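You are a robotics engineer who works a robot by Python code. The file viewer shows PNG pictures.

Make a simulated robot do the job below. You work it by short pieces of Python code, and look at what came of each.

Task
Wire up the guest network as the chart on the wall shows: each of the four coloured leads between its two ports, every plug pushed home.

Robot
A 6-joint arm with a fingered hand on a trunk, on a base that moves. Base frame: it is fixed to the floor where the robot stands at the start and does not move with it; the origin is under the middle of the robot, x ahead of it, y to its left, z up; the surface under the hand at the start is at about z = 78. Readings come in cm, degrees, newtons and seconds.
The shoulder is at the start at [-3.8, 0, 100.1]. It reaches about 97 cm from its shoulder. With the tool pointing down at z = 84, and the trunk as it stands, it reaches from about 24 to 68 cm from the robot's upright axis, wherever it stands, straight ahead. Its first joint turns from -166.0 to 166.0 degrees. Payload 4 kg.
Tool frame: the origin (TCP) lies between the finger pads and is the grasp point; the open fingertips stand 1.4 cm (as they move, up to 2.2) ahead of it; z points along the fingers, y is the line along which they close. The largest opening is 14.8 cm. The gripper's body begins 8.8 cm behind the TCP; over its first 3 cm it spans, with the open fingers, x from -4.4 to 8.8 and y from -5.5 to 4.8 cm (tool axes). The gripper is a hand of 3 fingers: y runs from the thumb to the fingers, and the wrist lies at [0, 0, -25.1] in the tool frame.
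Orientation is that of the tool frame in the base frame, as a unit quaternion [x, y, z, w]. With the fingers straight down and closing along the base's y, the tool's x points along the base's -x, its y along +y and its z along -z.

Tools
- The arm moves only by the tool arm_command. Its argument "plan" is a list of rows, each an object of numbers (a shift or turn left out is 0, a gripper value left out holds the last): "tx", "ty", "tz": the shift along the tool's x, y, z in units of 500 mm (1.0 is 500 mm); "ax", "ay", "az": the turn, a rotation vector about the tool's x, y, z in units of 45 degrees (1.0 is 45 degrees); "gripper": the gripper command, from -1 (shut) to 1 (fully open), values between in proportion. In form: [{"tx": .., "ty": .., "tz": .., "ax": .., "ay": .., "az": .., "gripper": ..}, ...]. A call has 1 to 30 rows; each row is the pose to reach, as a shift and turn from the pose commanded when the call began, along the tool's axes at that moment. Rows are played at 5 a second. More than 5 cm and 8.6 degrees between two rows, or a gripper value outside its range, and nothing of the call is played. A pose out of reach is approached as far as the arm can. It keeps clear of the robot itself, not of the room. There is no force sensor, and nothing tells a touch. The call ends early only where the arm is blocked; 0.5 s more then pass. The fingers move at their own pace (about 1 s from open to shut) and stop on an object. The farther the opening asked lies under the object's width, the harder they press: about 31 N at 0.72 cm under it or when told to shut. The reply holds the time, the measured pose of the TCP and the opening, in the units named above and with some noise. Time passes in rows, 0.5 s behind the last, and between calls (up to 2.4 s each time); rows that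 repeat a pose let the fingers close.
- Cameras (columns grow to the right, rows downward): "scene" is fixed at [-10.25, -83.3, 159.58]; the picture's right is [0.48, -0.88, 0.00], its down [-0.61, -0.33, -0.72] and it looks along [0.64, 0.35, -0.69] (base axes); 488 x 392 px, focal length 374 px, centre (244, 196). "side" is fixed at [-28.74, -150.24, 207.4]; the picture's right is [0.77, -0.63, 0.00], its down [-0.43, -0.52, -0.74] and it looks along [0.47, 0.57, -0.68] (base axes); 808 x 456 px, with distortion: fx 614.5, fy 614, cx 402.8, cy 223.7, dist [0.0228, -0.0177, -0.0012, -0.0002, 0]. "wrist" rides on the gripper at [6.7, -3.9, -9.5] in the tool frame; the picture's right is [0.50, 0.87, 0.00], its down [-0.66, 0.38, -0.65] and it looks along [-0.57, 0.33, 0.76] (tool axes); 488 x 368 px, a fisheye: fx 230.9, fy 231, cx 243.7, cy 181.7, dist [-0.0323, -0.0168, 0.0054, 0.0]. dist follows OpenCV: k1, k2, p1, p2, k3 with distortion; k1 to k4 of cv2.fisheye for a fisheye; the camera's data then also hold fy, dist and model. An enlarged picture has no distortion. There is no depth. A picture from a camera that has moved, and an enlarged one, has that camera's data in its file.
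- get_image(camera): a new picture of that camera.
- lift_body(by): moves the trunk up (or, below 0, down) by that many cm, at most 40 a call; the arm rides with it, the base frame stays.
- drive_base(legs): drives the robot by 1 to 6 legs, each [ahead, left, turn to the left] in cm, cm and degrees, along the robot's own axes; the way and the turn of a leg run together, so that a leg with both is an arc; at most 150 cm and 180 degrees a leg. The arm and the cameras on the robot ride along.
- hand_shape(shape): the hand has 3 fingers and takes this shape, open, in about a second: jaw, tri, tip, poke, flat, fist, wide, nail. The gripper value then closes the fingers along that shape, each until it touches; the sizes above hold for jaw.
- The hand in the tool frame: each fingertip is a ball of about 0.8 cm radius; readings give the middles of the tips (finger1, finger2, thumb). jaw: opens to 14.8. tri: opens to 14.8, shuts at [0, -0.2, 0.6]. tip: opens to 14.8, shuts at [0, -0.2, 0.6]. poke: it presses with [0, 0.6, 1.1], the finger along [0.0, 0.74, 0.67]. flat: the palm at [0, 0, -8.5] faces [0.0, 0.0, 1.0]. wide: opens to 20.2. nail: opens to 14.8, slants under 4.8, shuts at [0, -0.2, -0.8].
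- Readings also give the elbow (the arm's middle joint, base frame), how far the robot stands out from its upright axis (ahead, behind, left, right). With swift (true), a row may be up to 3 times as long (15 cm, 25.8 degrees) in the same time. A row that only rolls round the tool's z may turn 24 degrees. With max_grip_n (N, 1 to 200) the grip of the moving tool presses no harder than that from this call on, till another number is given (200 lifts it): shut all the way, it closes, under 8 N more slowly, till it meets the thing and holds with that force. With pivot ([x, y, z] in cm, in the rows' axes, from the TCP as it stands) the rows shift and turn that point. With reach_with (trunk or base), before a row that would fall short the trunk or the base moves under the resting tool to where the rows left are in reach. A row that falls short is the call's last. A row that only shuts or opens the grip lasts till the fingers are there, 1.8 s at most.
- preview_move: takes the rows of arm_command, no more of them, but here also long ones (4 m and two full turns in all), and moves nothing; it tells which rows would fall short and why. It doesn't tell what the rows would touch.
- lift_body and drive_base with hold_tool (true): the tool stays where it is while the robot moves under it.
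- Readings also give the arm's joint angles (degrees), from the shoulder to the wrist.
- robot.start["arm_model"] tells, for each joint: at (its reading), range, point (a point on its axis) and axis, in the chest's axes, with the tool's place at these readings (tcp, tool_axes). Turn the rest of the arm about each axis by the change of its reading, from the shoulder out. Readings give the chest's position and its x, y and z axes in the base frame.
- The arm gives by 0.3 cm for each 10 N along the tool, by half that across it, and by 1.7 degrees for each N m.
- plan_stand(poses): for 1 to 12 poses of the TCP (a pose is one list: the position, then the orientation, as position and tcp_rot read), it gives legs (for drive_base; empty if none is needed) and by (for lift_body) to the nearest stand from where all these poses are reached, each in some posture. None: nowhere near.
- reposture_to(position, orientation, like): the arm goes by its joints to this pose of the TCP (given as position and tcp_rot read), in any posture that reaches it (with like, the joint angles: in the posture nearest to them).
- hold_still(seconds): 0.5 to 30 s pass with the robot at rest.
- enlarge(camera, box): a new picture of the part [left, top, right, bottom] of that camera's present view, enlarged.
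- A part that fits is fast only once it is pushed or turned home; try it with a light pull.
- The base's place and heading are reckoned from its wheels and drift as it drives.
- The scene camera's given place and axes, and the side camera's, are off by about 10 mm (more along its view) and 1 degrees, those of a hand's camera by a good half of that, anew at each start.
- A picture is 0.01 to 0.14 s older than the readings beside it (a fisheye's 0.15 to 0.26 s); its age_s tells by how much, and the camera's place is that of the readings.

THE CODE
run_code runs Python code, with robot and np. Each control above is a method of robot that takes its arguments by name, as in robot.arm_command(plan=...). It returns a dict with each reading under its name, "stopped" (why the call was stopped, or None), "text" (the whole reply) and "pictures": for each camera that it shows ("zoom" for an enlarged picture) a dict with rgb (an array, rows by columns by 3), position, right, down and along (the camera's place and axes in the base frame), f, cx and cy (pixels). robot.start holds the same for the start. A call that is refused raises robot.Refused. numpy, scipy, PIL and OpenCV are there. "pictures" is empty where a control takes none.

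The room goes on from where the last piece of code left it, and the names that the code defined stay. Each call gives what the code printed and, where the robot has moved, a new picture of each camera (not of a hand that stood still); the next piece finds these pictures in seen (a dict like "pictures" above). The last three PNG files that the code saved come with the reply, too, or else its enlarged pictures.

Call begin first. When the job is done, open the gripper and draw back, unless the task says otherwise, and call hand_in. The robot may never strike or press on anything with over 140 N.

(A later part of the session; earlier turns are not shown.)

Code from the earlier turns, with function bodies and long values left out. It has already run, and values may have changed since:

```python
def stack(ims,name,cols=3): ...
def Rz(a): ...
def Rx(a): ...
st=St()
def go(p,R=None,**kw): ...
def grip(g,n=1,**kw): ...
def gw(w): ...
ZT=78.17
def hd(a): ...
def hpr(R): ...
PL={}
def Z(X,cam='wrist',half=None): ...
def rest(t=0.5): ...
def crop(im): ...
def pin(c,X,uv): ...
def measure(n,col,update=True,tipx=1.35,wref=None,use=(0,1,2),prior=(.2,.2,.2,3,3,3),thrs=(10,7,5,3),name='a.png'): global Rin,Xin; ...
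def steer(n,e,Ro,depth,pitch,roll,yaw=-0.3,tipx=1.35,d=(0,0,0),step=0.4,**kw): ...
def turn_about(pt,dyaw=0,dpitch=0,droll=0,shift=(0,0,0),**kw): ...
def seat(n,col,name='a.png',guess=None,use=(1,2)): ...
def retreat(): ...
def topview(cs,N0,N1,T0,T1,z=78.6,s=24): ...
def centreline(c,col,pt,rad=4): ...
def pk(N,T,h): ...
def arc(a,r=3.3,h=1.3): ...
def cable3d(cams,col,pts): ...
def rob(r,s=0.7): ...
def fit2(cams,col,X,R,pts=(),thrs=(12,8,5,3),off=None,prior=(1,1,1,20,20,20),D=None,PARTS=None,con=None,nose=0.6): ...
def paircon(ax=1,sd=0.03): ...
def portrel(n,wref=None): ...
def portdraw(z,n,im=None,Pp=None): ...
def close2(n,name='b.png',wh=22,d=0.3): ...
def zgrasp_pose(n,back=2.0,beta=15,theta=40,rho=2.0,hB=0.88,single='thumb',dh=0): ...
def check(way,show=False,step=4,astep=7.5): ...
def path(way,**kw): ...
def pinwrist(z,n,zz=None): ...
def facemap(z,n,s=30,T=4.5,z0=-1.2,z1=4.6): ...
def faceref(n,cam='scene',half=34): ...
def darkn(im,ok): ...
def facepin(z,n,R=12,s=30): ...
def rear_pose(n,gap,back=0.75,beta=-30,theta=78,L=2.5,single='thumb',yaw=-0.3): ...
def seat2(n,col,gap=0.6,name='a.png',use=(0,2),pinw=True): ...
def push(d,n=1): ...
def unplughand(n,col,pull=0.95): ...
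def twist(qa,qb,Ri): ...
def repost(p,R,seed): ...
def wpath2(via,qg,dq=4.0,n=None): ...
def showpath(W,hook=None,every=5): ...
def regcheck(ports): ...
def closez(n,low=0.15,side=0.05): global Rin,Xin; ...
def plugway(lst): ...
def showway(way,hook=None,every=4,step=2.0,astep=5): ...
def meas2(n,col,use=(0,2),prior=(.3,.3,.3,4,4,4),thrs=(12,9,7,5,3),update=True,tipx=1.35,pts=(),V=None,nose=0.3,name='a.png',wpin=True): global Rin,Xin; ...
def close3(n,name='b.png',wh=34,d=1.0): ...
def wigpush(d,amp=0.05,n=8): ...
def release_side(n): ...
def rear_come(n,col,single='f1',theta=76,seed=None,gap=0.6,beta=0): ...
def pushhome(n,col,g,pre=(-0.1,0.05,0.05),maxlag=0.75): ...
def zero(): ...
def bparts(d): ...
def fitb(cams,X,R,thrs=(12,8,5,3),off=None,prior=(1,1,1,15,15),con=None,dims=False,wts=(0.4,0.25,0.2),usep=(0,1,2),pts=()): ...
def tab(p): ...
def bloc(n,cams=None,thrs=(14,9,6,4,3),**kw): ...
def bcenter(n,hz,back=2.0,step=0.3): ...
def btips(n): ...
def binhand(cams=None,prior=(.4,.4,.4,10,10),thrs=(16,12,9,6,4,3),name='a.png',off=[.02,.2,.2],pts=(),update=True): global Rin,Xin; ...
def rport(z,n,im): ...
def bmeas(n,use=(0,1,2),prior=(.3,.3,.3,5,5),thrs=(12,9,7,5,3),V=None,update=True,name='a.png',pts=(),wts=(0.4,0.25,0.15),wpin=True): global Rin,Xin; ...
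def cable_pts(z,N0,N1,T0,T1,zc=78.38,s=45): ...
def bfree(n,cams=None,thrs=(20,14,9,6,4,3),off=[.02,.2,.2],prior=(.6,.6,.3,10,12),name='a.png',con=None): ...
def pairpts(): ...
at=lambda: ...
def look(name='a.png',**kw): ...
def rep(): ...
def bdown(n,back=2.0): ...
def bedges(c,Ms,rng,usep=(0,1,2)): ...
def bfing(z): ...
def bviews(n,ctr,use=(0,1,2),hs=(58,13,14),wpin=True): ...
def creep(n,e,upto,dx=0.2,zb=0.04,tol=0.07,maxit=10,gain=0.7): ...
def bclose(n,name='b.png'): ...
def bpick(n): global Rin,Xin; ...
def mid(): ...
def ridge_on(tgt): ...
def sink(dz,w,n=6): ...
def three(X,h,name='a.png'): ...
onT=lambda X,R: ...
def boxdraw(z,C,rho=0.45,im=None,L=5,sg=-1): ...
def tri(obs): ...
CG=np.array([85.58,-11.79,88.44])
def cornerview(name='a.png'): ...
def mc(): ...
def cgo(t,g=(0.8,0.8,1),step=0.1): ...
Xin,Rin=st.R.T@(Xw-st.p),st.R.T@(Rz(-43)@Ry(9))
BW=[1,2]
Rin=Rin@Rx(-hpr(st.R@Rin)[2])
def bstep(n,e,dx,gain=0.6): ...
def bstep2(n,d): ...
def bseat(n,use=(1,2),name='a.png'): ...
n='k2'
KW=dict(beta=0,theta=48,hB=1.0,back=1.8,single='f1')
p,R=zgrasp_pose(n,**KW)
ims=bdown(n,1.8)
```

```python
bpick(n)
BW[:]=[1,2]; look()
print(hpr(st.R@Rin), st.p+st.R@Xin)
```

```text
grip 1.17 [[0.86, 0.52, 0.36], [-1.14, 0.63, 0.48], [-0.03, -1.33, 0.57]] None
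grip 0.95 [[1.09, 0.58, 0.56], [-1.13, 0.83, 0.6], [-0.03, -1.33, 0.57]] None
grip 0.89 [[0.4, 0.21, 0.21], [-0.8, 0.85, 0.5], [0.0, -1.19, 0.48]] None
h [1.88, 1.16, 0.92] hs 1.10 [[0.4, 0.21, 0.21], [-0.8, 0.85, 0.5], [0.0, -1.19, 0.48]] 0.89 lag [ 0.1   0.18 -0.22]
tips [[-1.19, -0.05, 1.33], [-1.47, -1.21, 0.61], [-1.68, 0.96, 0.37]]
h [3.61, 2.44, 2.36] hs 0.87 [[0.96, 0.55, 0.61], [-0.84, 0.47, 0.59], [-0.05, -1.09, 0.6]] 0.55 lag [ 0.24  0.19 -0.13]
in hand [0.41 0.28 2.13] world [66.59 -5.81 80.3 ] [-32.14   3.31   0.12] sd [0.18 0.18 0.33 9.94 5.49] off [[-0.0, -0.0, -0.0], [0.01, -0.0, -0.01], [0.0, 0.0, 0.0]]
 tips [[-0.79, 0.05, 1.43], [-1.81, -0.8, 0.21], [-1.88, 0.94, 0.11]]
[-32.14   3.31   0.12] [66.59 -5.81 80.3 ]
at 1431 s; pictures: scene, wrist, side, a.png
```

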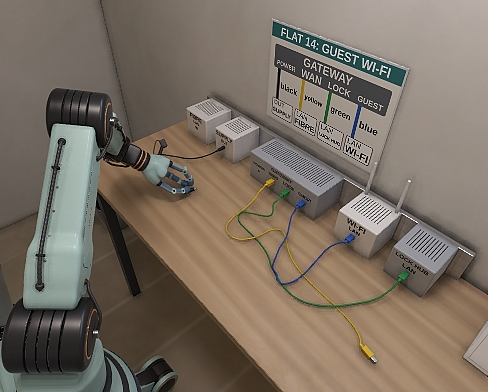

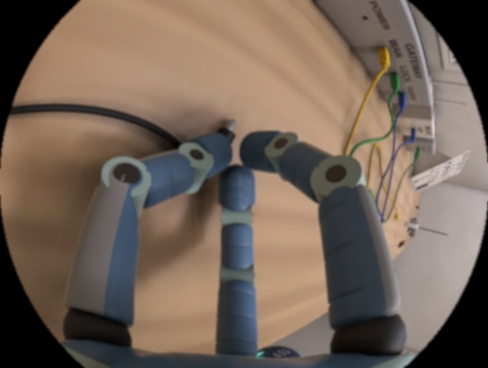

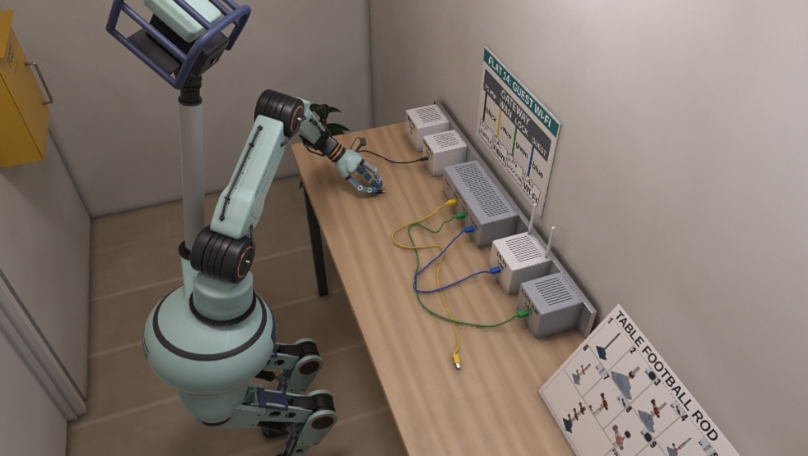

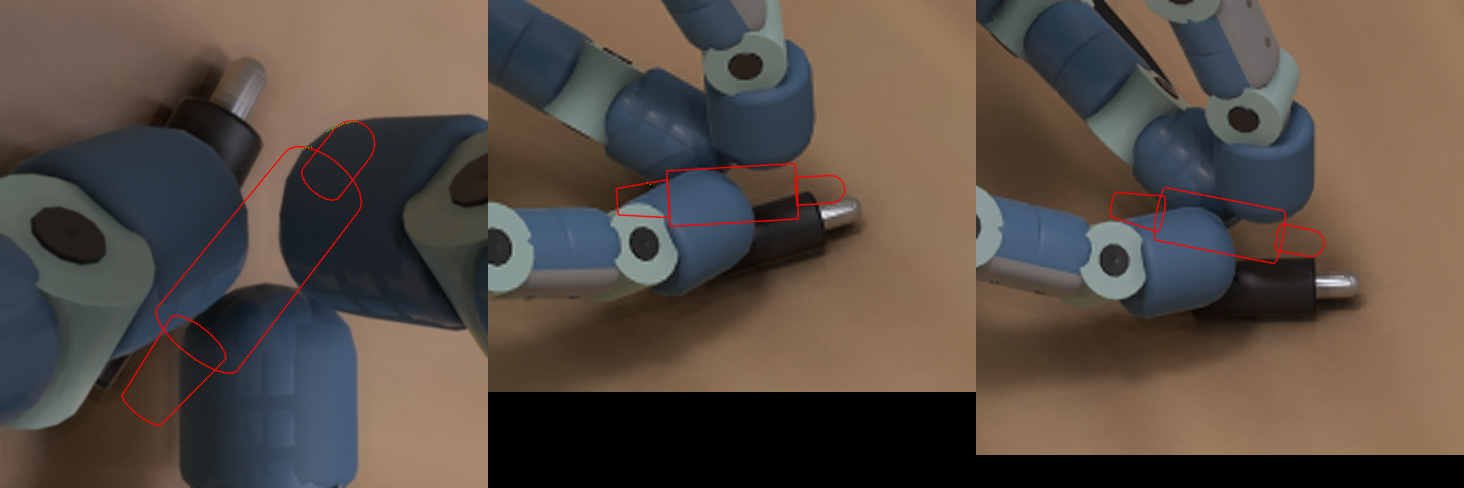

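```python
grip(gw(2.2),3,max_grip_n=4); BW[:]=[0.6,5]
PL[n]=(np.array([67.2,-5.8,ZT+0.55]),Rz(-24))
bcenter(n,1.6,back=1.8)
ims=bloc(n,thrs=(30,24,18,14,9,6,4,3)); btips(n)
ims.append(crop(Z(PL[n][0]-PL[n][1][:,0]*1.8,'scene',14)['rgb']))
ims.append(crop(Z(PL[n][0]-PL[n][1][:,0]*1.8,'side',16)['rgb']))
stack(ims,'a.png')
```

```text
grip 2.14 [[1.61, 1.06, 0.53], [-1.63, 0.9, 0.57], [0.08, -1.9, 0.58]] None
shift [ 0.7  -0.44 -0.53]
rest [65.71 -4.96 80.82] fk [65.74 -5.18 80.73] cmd [65.94 -5.01 80.71]
k2 [67.07 -5.49 78.72] [-17.42  -0.    -0.  ] sd [0.02 0.04 0.05 0.57 0.63]
tips [[0.16, -0.42, 3.17], [-2.07, -1.4, 1.02], [-1.2, 1.77, 1.05]]
at 1434 s; pictures: scene, wrist, side, a.png
```

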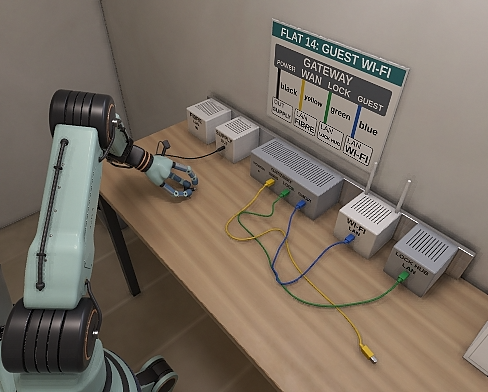

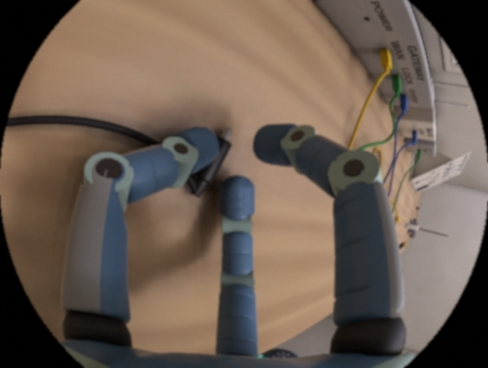

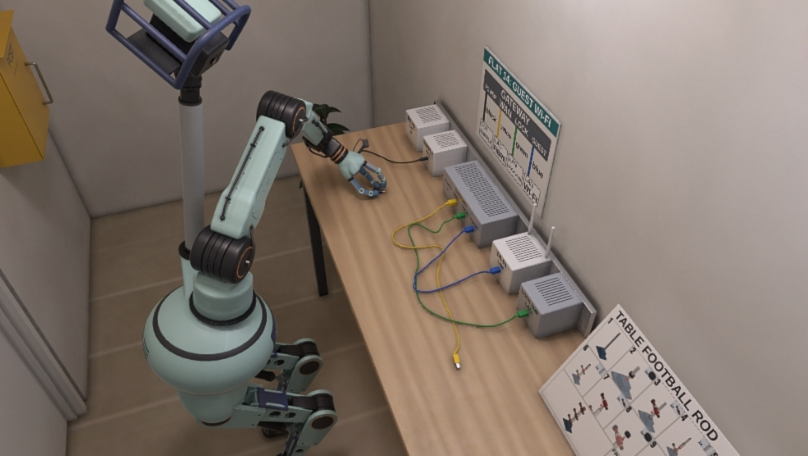

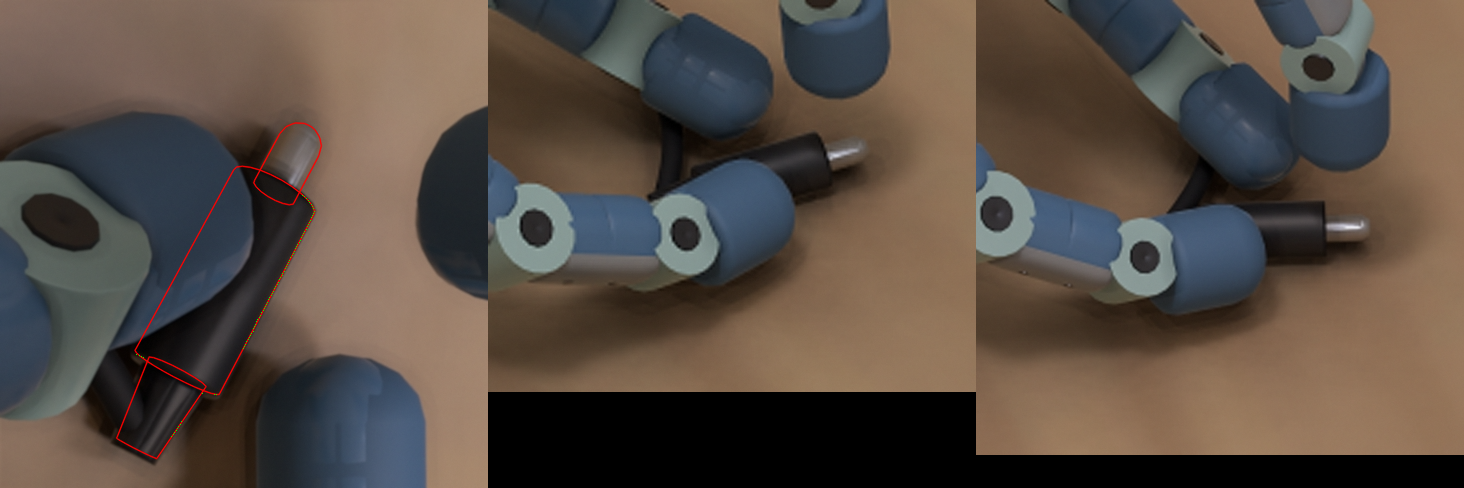

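```python
p,R=zgrasp_pose(n,**KW); go(p+[0,0,1.0],R,step=0.5,astep=3); rest()
ims=bdown(n,1.75)
go(st.cp+[0,0,-0.15],step=0.1,quiet=True); rep()
grip(gw(1.35),3,max_grip_n=5); rep(); btips(n)
ims.append(crop(Z(PL[n][0]-PL[n][1][:,0]*1.8,'scene',14)['rgb']))
stack(ims,'a.png')
```

```text
at [65.35 -5.14 81.22] err [-0.03 -0.18  0.11] [-0.48  0.2  -0.34] w 2.14 j [-52.6, 36.7, 0.0, 102.4, 96.8, -52.7, 13.8]
rest [65.37 -5.12 81.19] fk [65.29 -5.18 81.19] cmd [65.39 -4.96 81.11]
shift [ 0.2   0.06 -0.45]
rest [65.45 -4.94 80.67] fk [65.37 -5.09 80.68] cmd [65.59 -4.9  80.66]
k2 [67.15 -5.5  78.72] [-17.37  -0.01  -0.  ] sd [0.03 0.04 0.05 0.57 0.49]
shift [ 0.2  -0.13 -0.43]
rest [65.68 -5.04 80.21] fk [65.58 -5.13 80.27] cmd [65.79 -5.03 80.22]
k2 [67.23 -5.34 78.74] [-16.7    0.02  -0.  ] sd [0.03 0.04 0.05 0.57 0.49]
tips [[0.11, -0.29, 2.54], [-1.83, -1.76, 0.39], [-1.71, 1.52, 0.42]]
grip 1.77 [[1.31, 0.83, 0.55], [-1.37, 0.76, 0.59], [-0.04, -1.57, 0.62]] None
h [2.56, 0.72, 0.8] hs 1.48 [[1.31, 0.83, 0.55], [-1.48, 0.83, 0.64], [0.07, -1.69, 0.58]] 1.66 lag [ 0.26 -0.16 -0.23]
k2 [67.19 -5.25 78.72] [-16.73   0.01  -0.  ] sd [0.03 0.04 0.05 0.57 0.53]
tips [[-0.24, -0.11, 2.01], [-1.82, -1.49, 0.16], [-1.76, 1.47, 0.25]]
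h [2.5, 0.76, 0.82] hs 1.40 [[1.31, 0.83, 0.55], [-1.35, 0.82, 0.6], [0.06, -1.6, 0.52]] 1.79 lag [ 0.15  0.02 -0.32]
grip 1.36 [[0.94, 0.58, 0.4], [-1.02, 0.76, 0.52], [0.02, -1.35, 0.52]] None
h [2.08, 0.81, 0.69] hs 1.18 [[0.94, 0.58, 0.4], [-1.02, 0.76, 0.52], [0.02, -1.35, 0.52]] 1.36 lag [ 0.14 -0.01 -0.13]
tips [[-0.5, -0.18, 1.53], [-1.51, -1.3, 0.26], [-1.57, 1.04, 0.14]]
at 1444 s; pictures: scene, wrist, side, a.png
```

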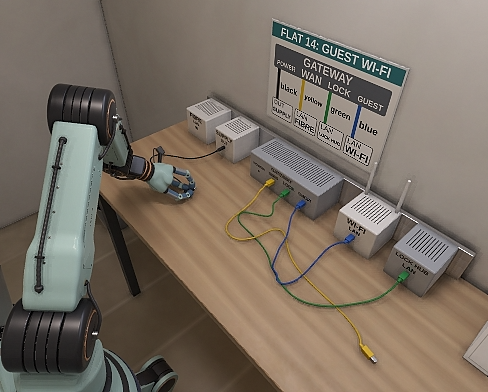

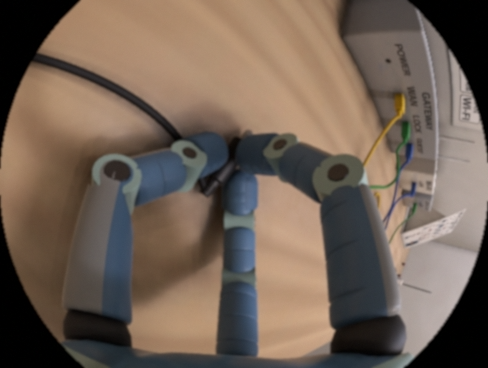

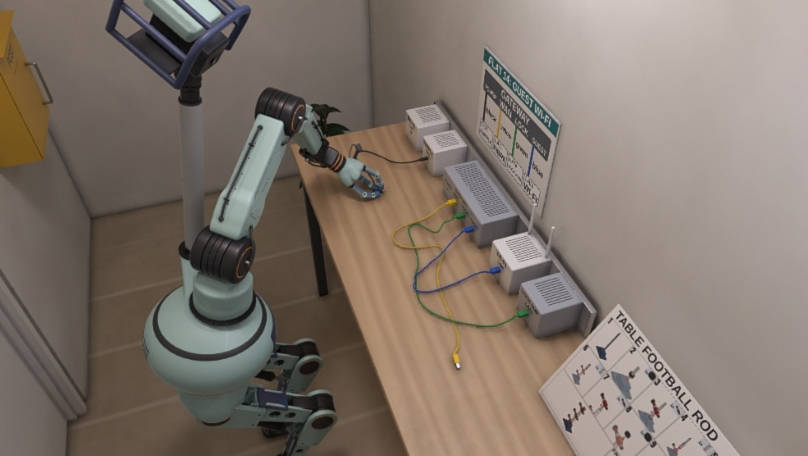

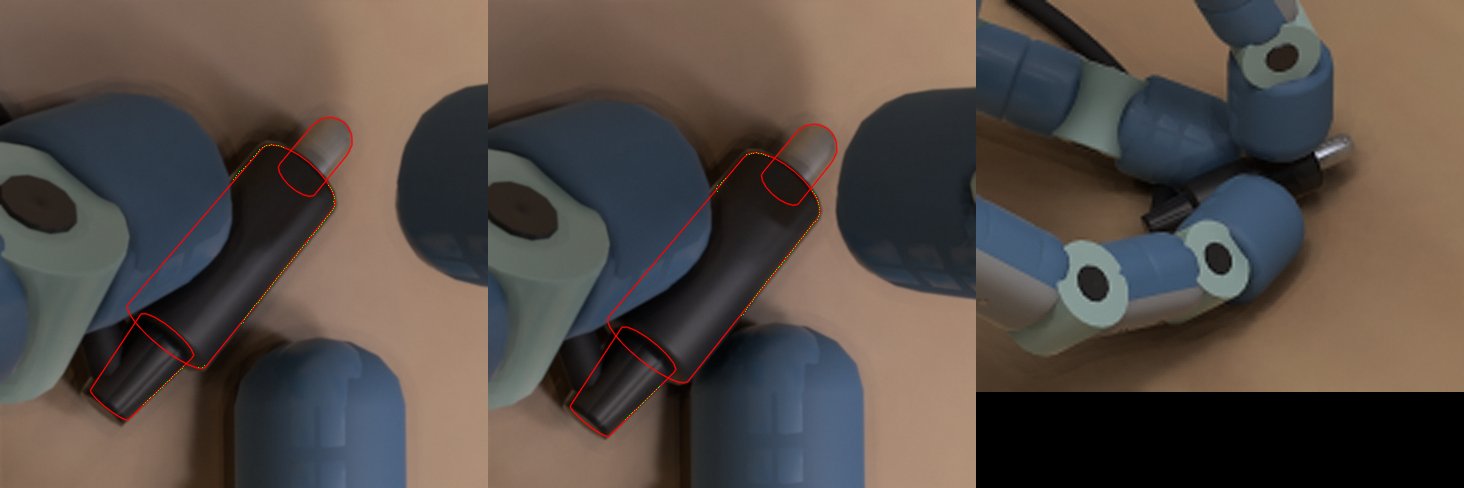

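```python
go(st.cp+[0,0,-0.15],step=0.1,quiet=True); rep()
grip(gw(0.95),3,max_grip_n=5); rep(); btips(n)
ims=[crop(Z(PL[n][0]-PL[n][1][:,0]*1.5,c,h_)['rgb']) for c,h_ in (('wrist',48),('scene',14),('side',16))]
stack(ims,'a.png')
```

```text
h [2.01, 0.59, 0.77] hs 1.16 [[0.98, 0.62, 0.52], [-1.23, 0.84, 0.65], [0.02, -1.11, 0.49]] 1.19 lag [ 0.23 -0.05 -0.25]
grip 1.17 [[0.49, 0.24, 0.24], [-0.96, 0.79, 0.52], [0.01, -1.24, 0.42]] None
h [1.71, 0.8, 0.73] hs 1.13 [[0.49, 0.24, 0.24], [-0.96, 0.79, 0.52], [0.01, -1.24, 0.42]] 1.17 lag [ 0.21 -0.06 -0.22]
tips [[-1.07, -0.08, 1.16], [-1.54, -1.27, 0.25], [-1.69, 0.97, 0.18]]
at 1446 s; pictures: scene, wrist, side, a.png
```

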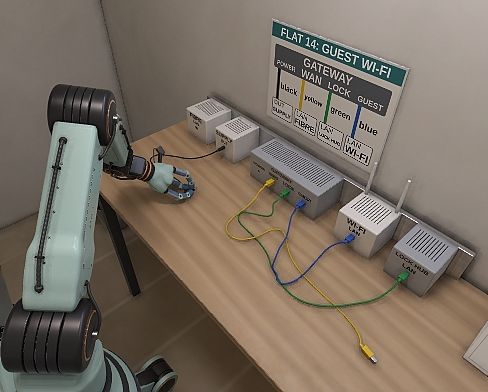

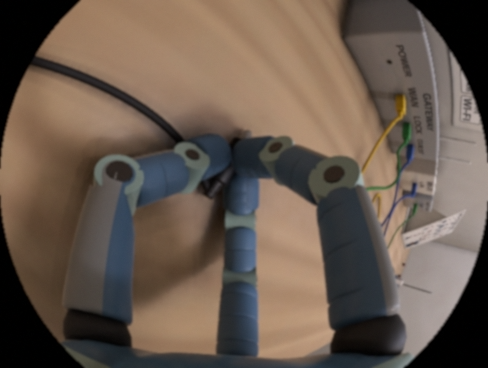

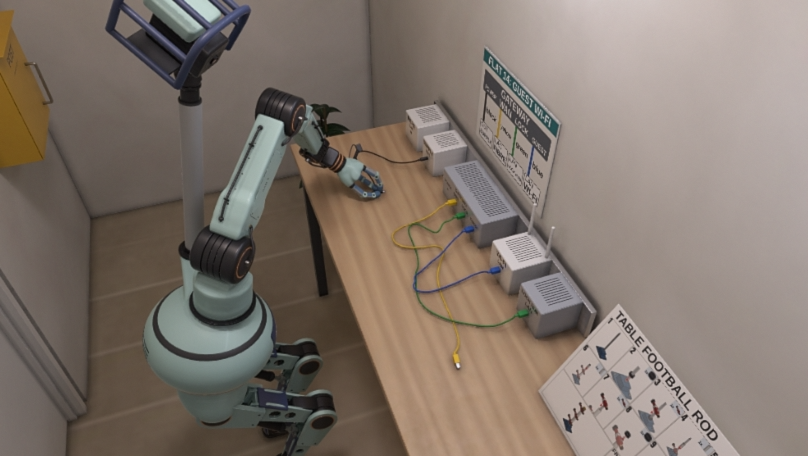

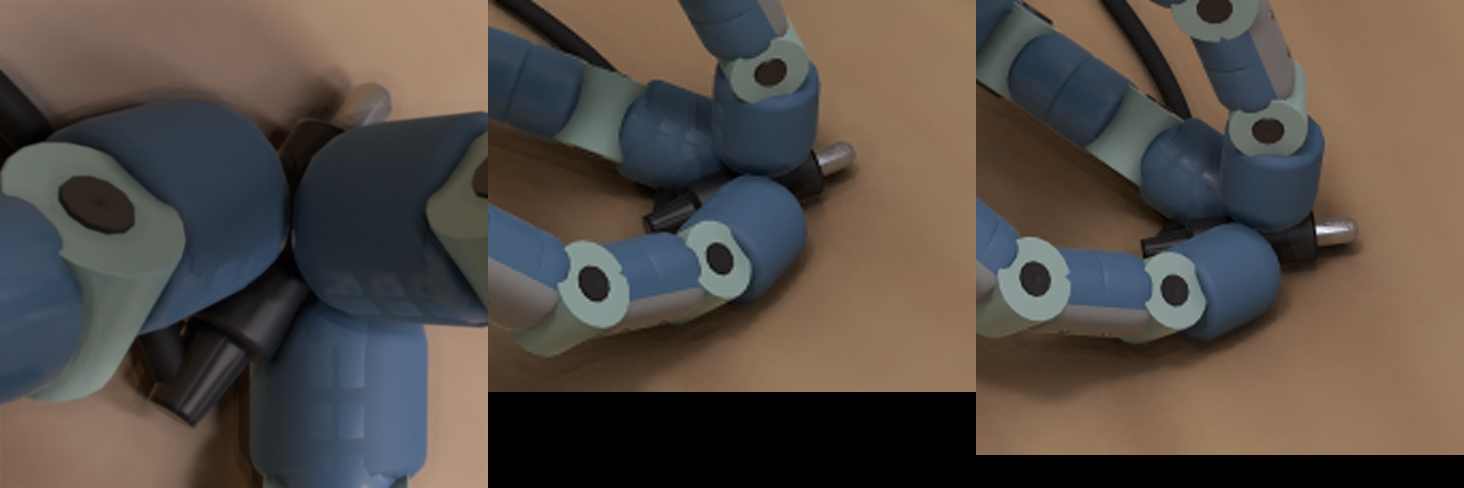

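```python
X,Rp=PL[n]; Xin,Rin=st.R.T@(X+[0,-0.12,0]-st.p),st.R.T@Rp
grip(gw(0.8),3,max_grip_n=5); rep()
go(st.cp+[0,0,1.2],step=0.15,quiet=True); rep()
BW[:]=[1,2]; look()
```

```text
grip 1.15 [[0.49, 0.24, 0.24], [-0.9, 0.81, 0.46], [-0.05, -1.23, 0.53]] None
h [1.71, 0.89, 0.62] hs 1.11 [[0.49, 0.24, 0.24], [-0.9, 0.81, 0.46], [-0.05, -1.23, 0.53]] 1.15 lag [ 0.21 -0.06 -0.22]
h [2.85, 1.88, 1.74] hs 1.15 [[0.68, 0.42, 0.48], [-1.01, 0.85, 0.55], [-0.04, -1.23, 0.52]] 1.19 lag [ 0.26  0.16 -0.13]
in hand [ 0.44 -0.1   2.13] world [67.38 -5.36 79.56] [-9.11 -0.42 -0.17] sd [0.06 0.03 0.11 1.83 1.49] off [[0.0, 0.0, 0.0], [-0.18, 0.02, 0.05], [-0.06, -0.11, -0.24]]
 tips [[-0.93, -0.19, 1.46], [-1.9, -1.28, 0.5], [-1.71, 1.01, 0.37]]
at 1448 s; pictures: scene, wrist, side, a.png
```

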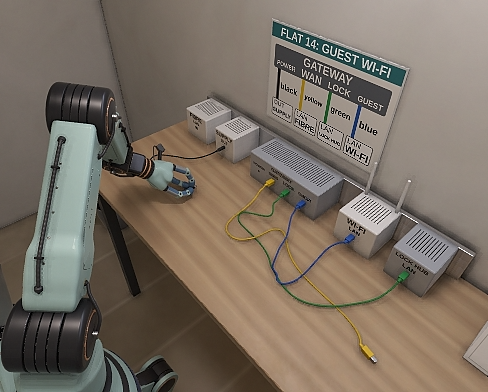

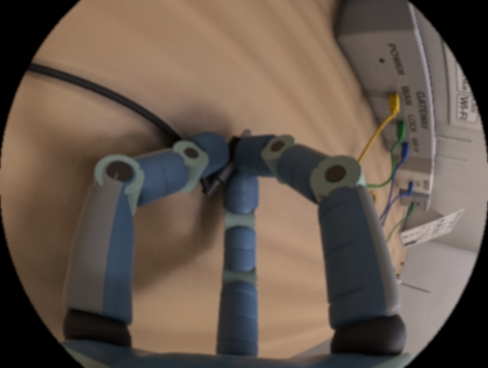

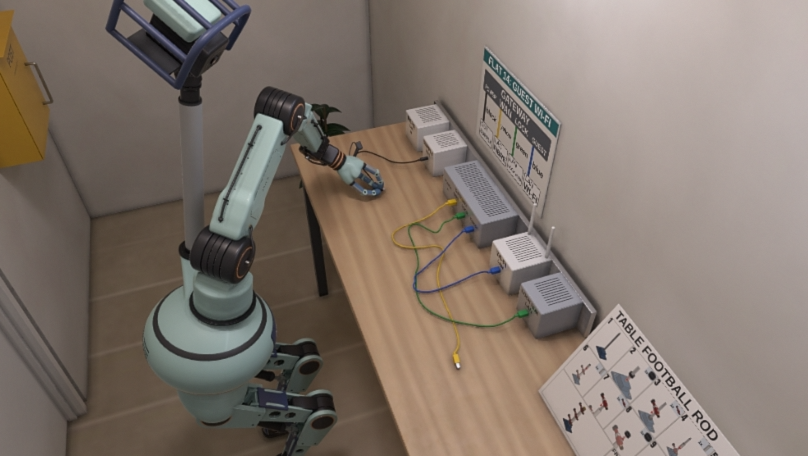

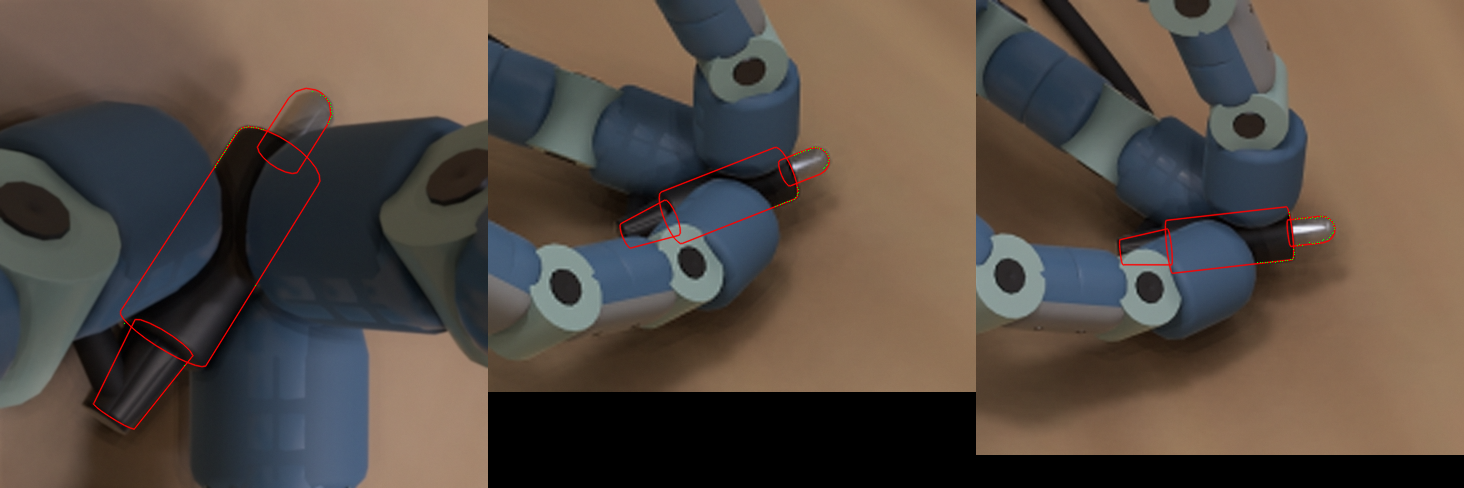

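```python
Rin=Rin@Rx(-hpr(st.R@Rin)[2])
way=plugway([([70.5,-7.5,80.0],-22,0,0),([74,-9.5,80.0],-35,0,0),([77,-11,80.0],-45,0,0)])
showway(way,step=0.8,astep=2.5,every=6)
path(way,step=0.6,astep=2.5); rep(); look()
```

```text
[66. -5. 81.] j [-52.  38. 100.  98. -53.  14.] e 0.0 hpr [-11.  -1.   0.] clear [ 0.7 17.2] 
[69. -7. 81.] j [-49.  42.  89. 109. -60.   9.] e 0.0 hpr [-24.   0.   0.] clear [ 1.2 14.2] 
[73. -9. 81.] j [-46.  49.  73. 118. -69.   4.] e 0.0 hpr [-37.   0.   0.] clear [1.2 9. ] 
[ 76. -10.  81.] j [-44.  55.  60. 123. -76.   1.] e 0.0 hpr [-45.   0.  -0.] clear [1.2 5.4] 
rows 17 max jump 3.5339203652184423
at [75.57 -9.85 81.28] err [-0.12 -0.11  0.08] [-0.2   0.36  0.07] w 1.16 j [-43.4, 54.3, 0.0, 60.5, 122.8, -75.8, 0.6]
h [3.37, 2.5, 2.27] hs 1.12 [[0.68, 0.42, 0.48], [-0.9, 0.83, 0.53], [-0.04, -1.23, 0.52]] 1.16 lag [ 0.12  0.11 -0.08]
in hand [0.49 0.   1.95] world [ 76.78 -11.1   80.27] [-46.72   0.81  -0.42] sd [0.05 0.03 0.08 0.58 0.43] off [[0.0, 0.0, 0.0], [-0.01, 0.01, 0.01], [-0.07, -0.02, -0.29]]
 tips [[-0.87, -0.16, 1.26], [-1.74, -1.21, 0.36], [-1.68, 1.01, 0.15]]
at 1453 s; pictures: scene, wrist, side, a.png
```

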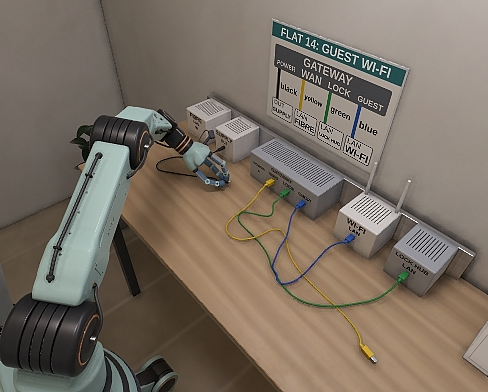

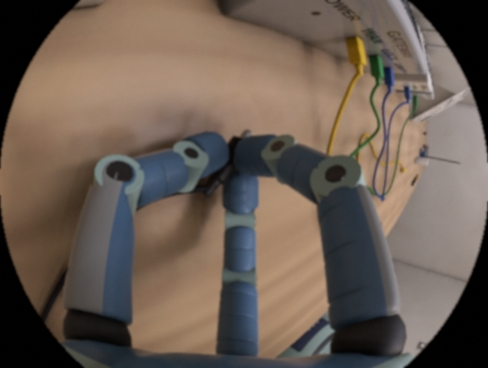

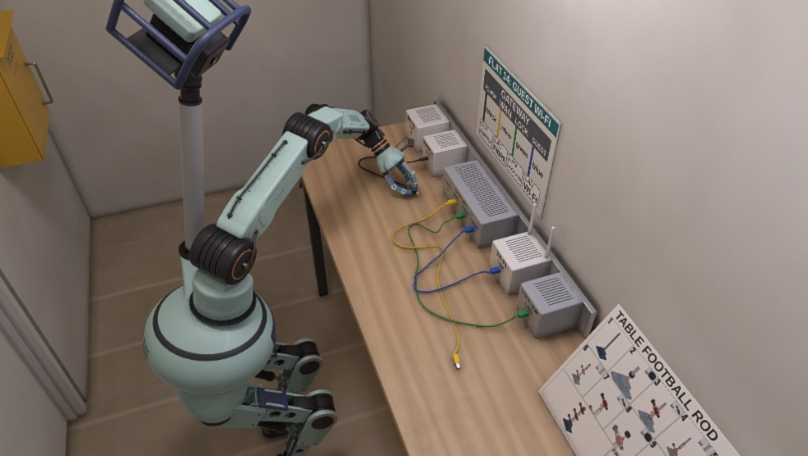

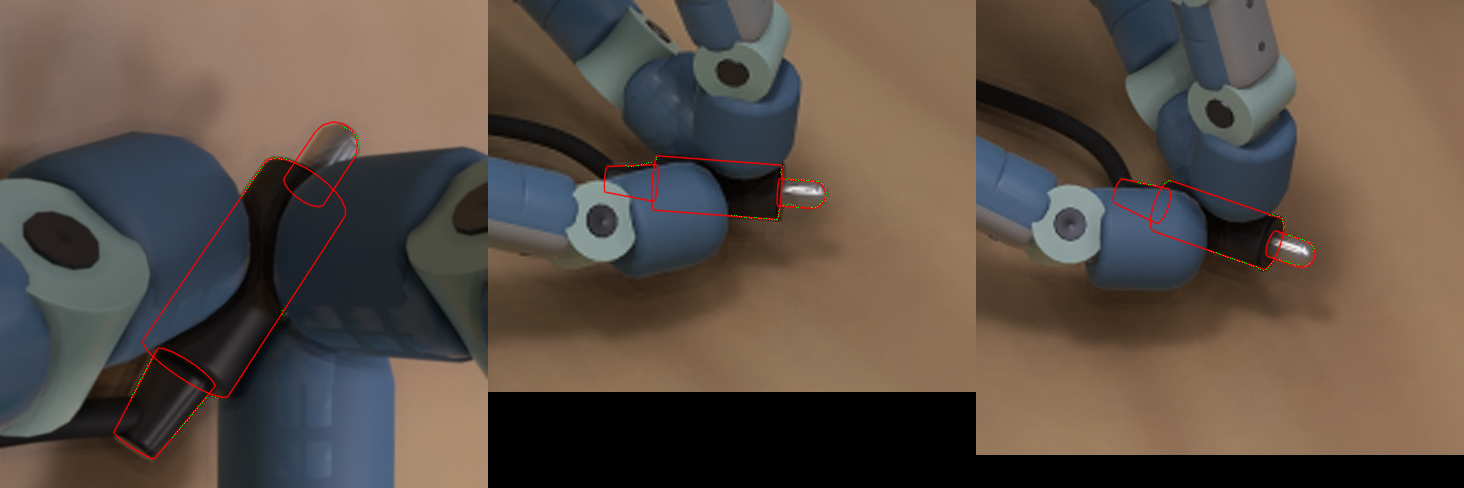

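```python
Rin=Rin@Rx(-hpr(st.R@Rin)[2])
Xc=CG+hd(-45)*1.75+[0,0,0.55]
way=plugway([([77.5,-9,84],-45,0,0),([80,-7.5,89.8],-45,-2,0),(Xc+[0.15,0.15,1.5],-45,-4,0)])
showway(way,step=0.8,astep=2.5,every=5)
path(way,step=0.8,astep=2.5); rest(); print('mc',mc()); rep(); cornerview()
```

```text
[76. -9. 82.] j [-44.  55.  59. 123. -76.   0.] e 0.0 hpr [-46.   1.   0.] clear [1.8 5.6] 
[76. -8. 85.] j [-45.  54.  55. 123. -79.  -4.] e 0.0 hpr [-45.   0.   0.] clear [5.  7.2] 
[78. -7. 88.] j [-45.  56.  47. 123. -84.  -9.] e 0.0 hpr [-45.  -1.  -0.] clear [8.2 6.1] 
[79. -7. 91.] j [-45.  59.  37. 122. -87. -15.] e 0.0 hpr [-45.  -2.   0.] clear [10.8  4.6] 
[83. -9. 91.] j [-42.  61.  31. 121. -86. -19.] e 0.0 hpr [-45.  -3.  -0.] clear [11.1  1.8] 
[ 86. -12.  91.] j [-39.  67.  18. 121. -88. -27.] e 0.0 hpr [-45.  -4.  -0.] clear [11.4  0.9] 
rows 26 max jump 4.258992069334919
at [ 85.57 -11.84  91.35] err [-0.1  -0.23  0.  ] [-0.1   0.13 -0.17] w 1.16 j [-38.9, 65.8, 0.0, 20.7, 120.8, -87.3, -25.8]
rest [ 85.56 -11.84  91.34] fk [ 85.59 -11.9   91.43] cmd [ 85.66 -11.61  91.35]
mc [ 0.11 -0.13  2.18]
h [13.51, 12.56, 12.33] hs 1.12 [[0.68, 0.42, 0.48], [-0.9, 0.83, 0.53], [-0.04, -1.23, 0.52]] 1.16 lag [0.11 0.23 0.01]
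at 1459 s; pictures: scene, wrist, side, a.png
```

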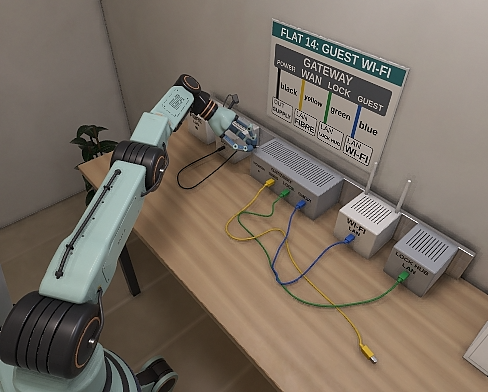

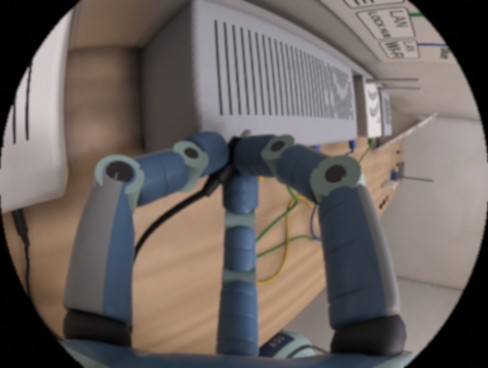

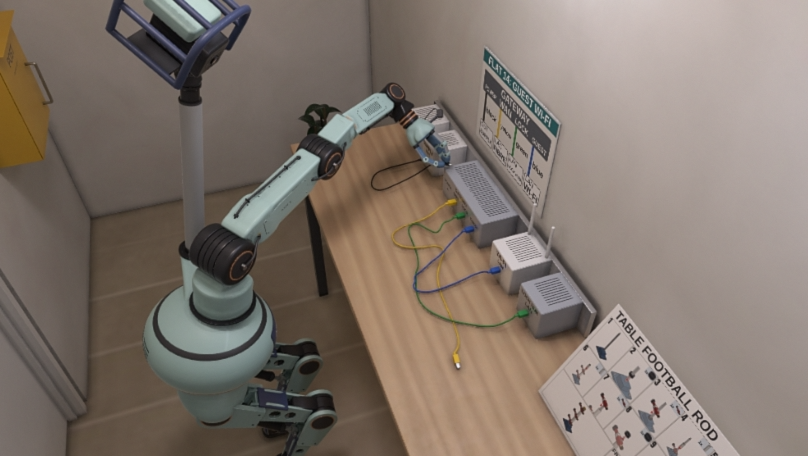

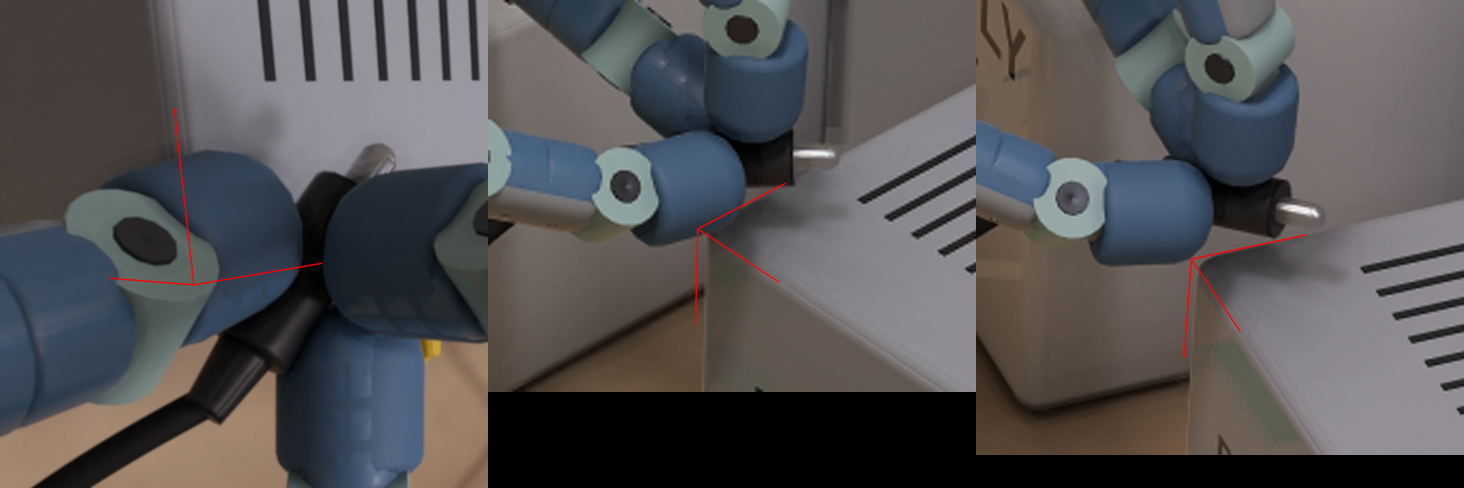

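```python
cgo([0.35,0,1.25]); cgo([0.35,0,0.9]); cgo([0.35,0.03,0.55],g=(.5,.5,1)); cornerview()
```

```text
mc [0.2  0.11 1.38] h [12.71, 11.76, 11.53] hs 1.12 [[0.68, 0.42, 0.48], [-0.9, 0.83, 0.53], [-0.04, -1.23, 0.52]] 1.16 lag [ 0.09  0.06 -0.12]
mc [0.23 0.02 0.99] h [12.32, 11.41, 11.12] hs 1.10 [[0.63, 0.33, 0.32], [-0.82, 0.83, 0.53], [-0.04, -1.23, 0.52]] 1.0 lag [ 0.18  0.   -0.19]
mc [ 0.35 -0.    0.84] h [12.14, 11.25, 10.97] hs 1.14 [[0.63, 0.33, 0.32], [-0.79, 0.92, 0.56], [0.0, -1.22, 0.51]] 1.04 lag [ 0.17  0.01 -0.44]
at 1466 s; pictures: scene, wrist, side, a.png
```

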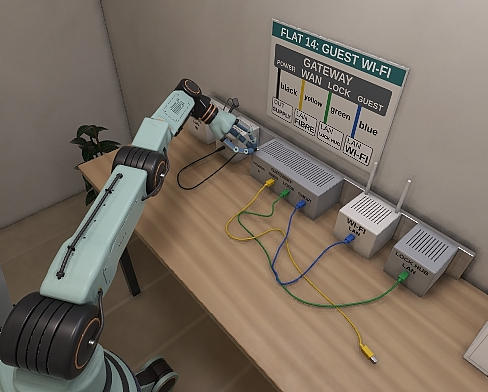

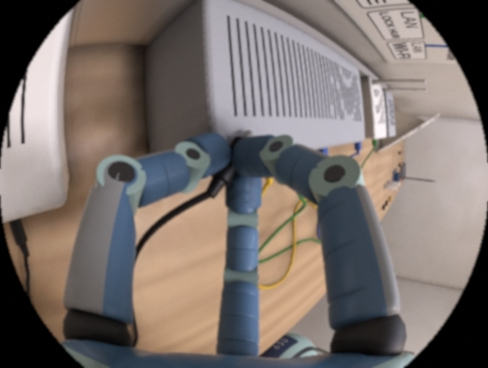

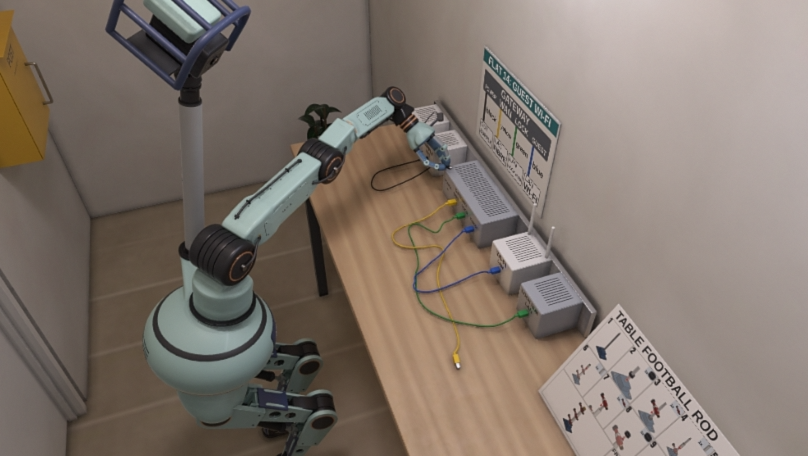

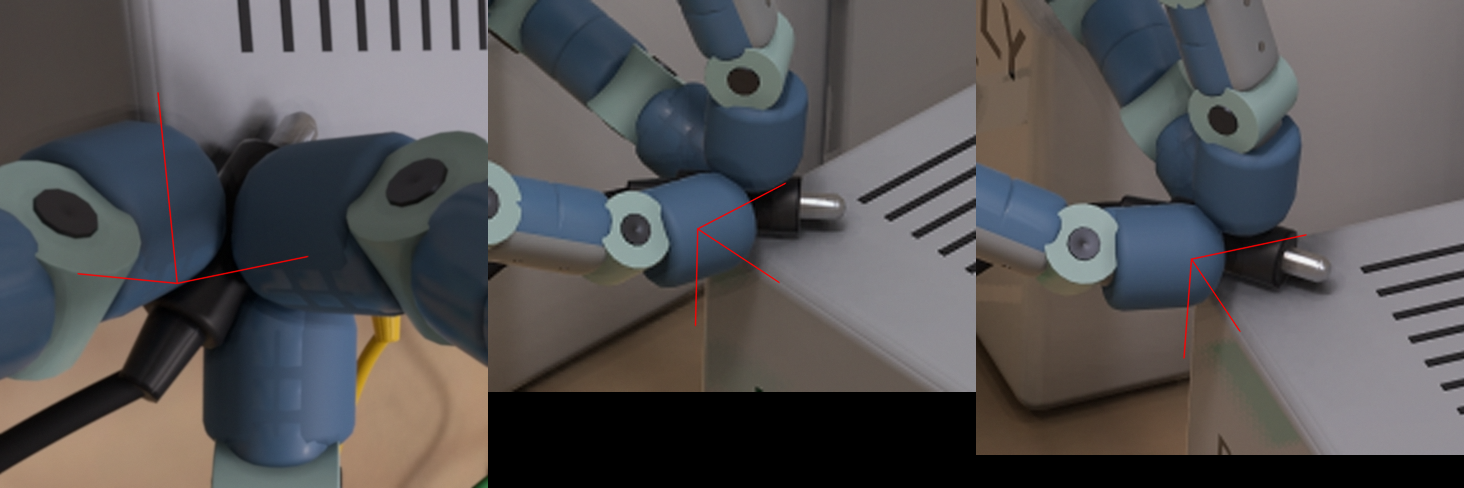

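```python
grip(gw(1.95),4,max_grip_n=4); print('mc',mc()); rep(); cornerview()
```

```text
grip 2.02 [[1.12, 0.65, 0.44], [-1.25, 1.13, 0.5], [0.1, -1.68, 0.5]] None
mc [0.22 0.12 0.22]
h [12.05, 10.59, 10.39] hs 1.56 [[1.12, 0.65, 0.44], [-1.25, 1.13, 0.5], [0.1, -1.68, 0.5]] 2.02 lag [ 0.09 -0.03  0.03]
at 1467 s; pictures: scene, wrist, side, a.png
```

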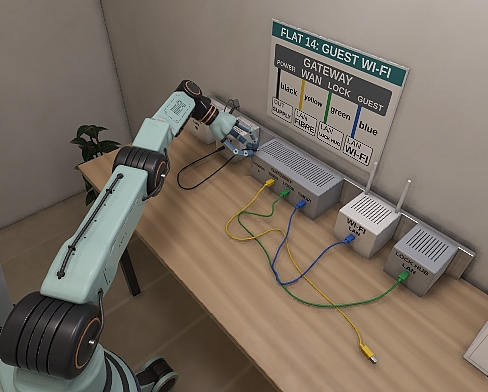

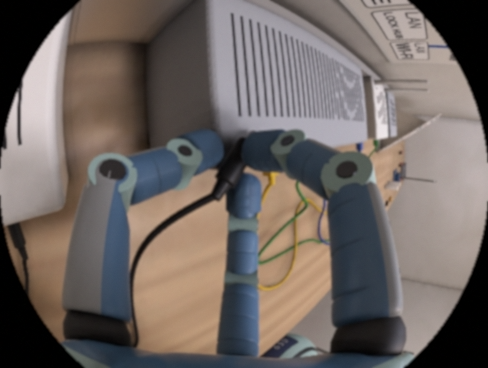

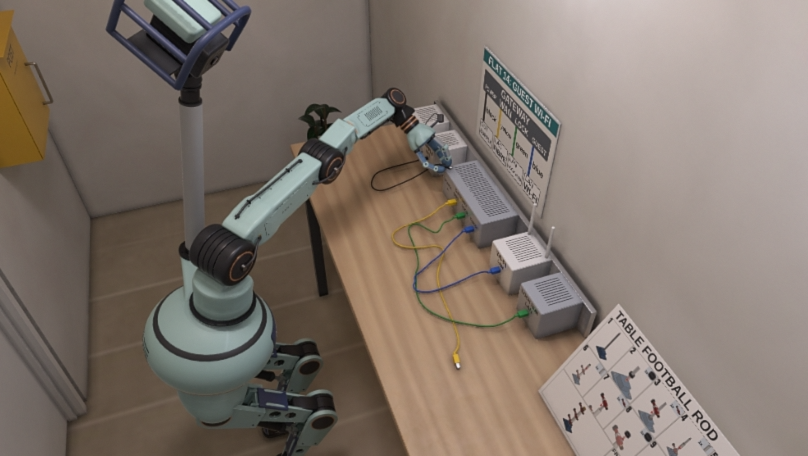

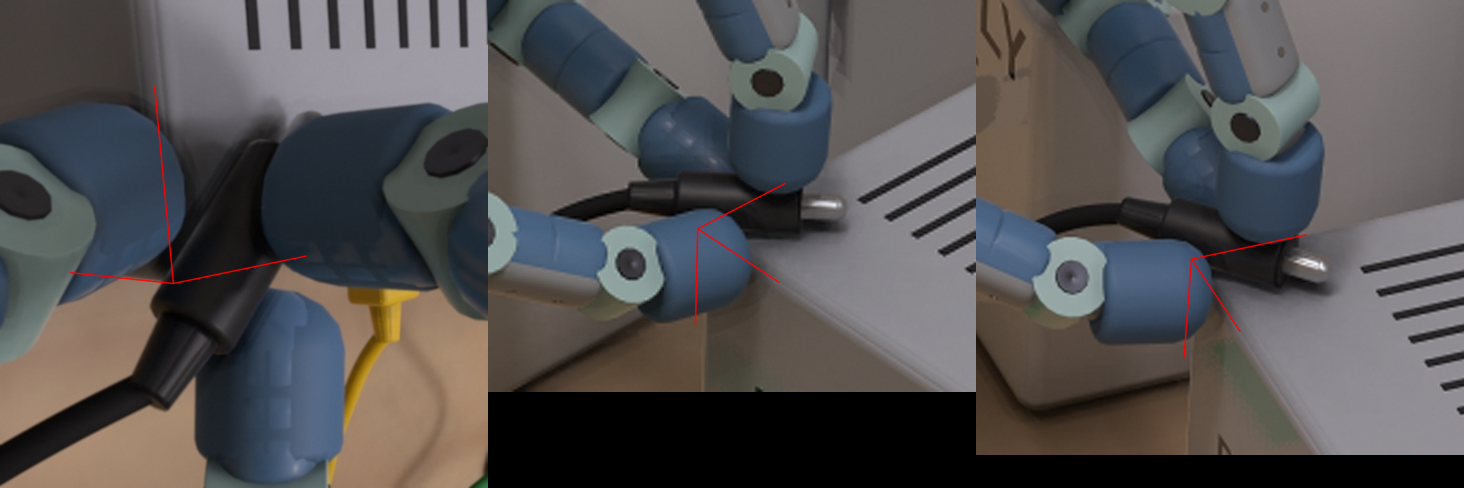

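```python
cgo([0.08,0.03,0.15],g=(0.8,0.7,1))
sink(0.05,1.4,n=3); print('mc',mc())
grip(gw(0.8),3,max_grip_n=7); rep(); print('mc',mc()); cornerview()
```

```text
mc [ 0.1  -0.07  0.33] h [12.35, 10.73, 10.47] hs 1.50 [[1.2, 0.66, 0.28], [-1.25, 1.13, 0.5], [-0.02, -1.61, 0.51]] 1.88 lag [ 0.13  0.03 -0.18]
h [12.26, 10.46, 10.5] hs 1.37 [[1.3, 0.78, 0.55], [-1.3, 0.84, 0.64], [0.09, -1.53, 0.57]] 1.53 lag [ 0.02  0.1  -0.19]
mc [0.29 0.05 0.21]
grip 1.39 [[1.18, 0.65, 0.52], [-0.91, 0.62, 0.53], [0.03, -1.35, 0.49]] None
h [12.11, 10.67, 10.55] hs 1.09 [[1.18, 0.65, 0.52], [-0.91, 0.62, 0.53], [0.03, -1.35, 0.49]] 1.39 lag [-0.    0.11 -0.16]
mc [0.34 0.16 0.34]
at 1471 s; pictures: scene, wrist, side, a.png
```

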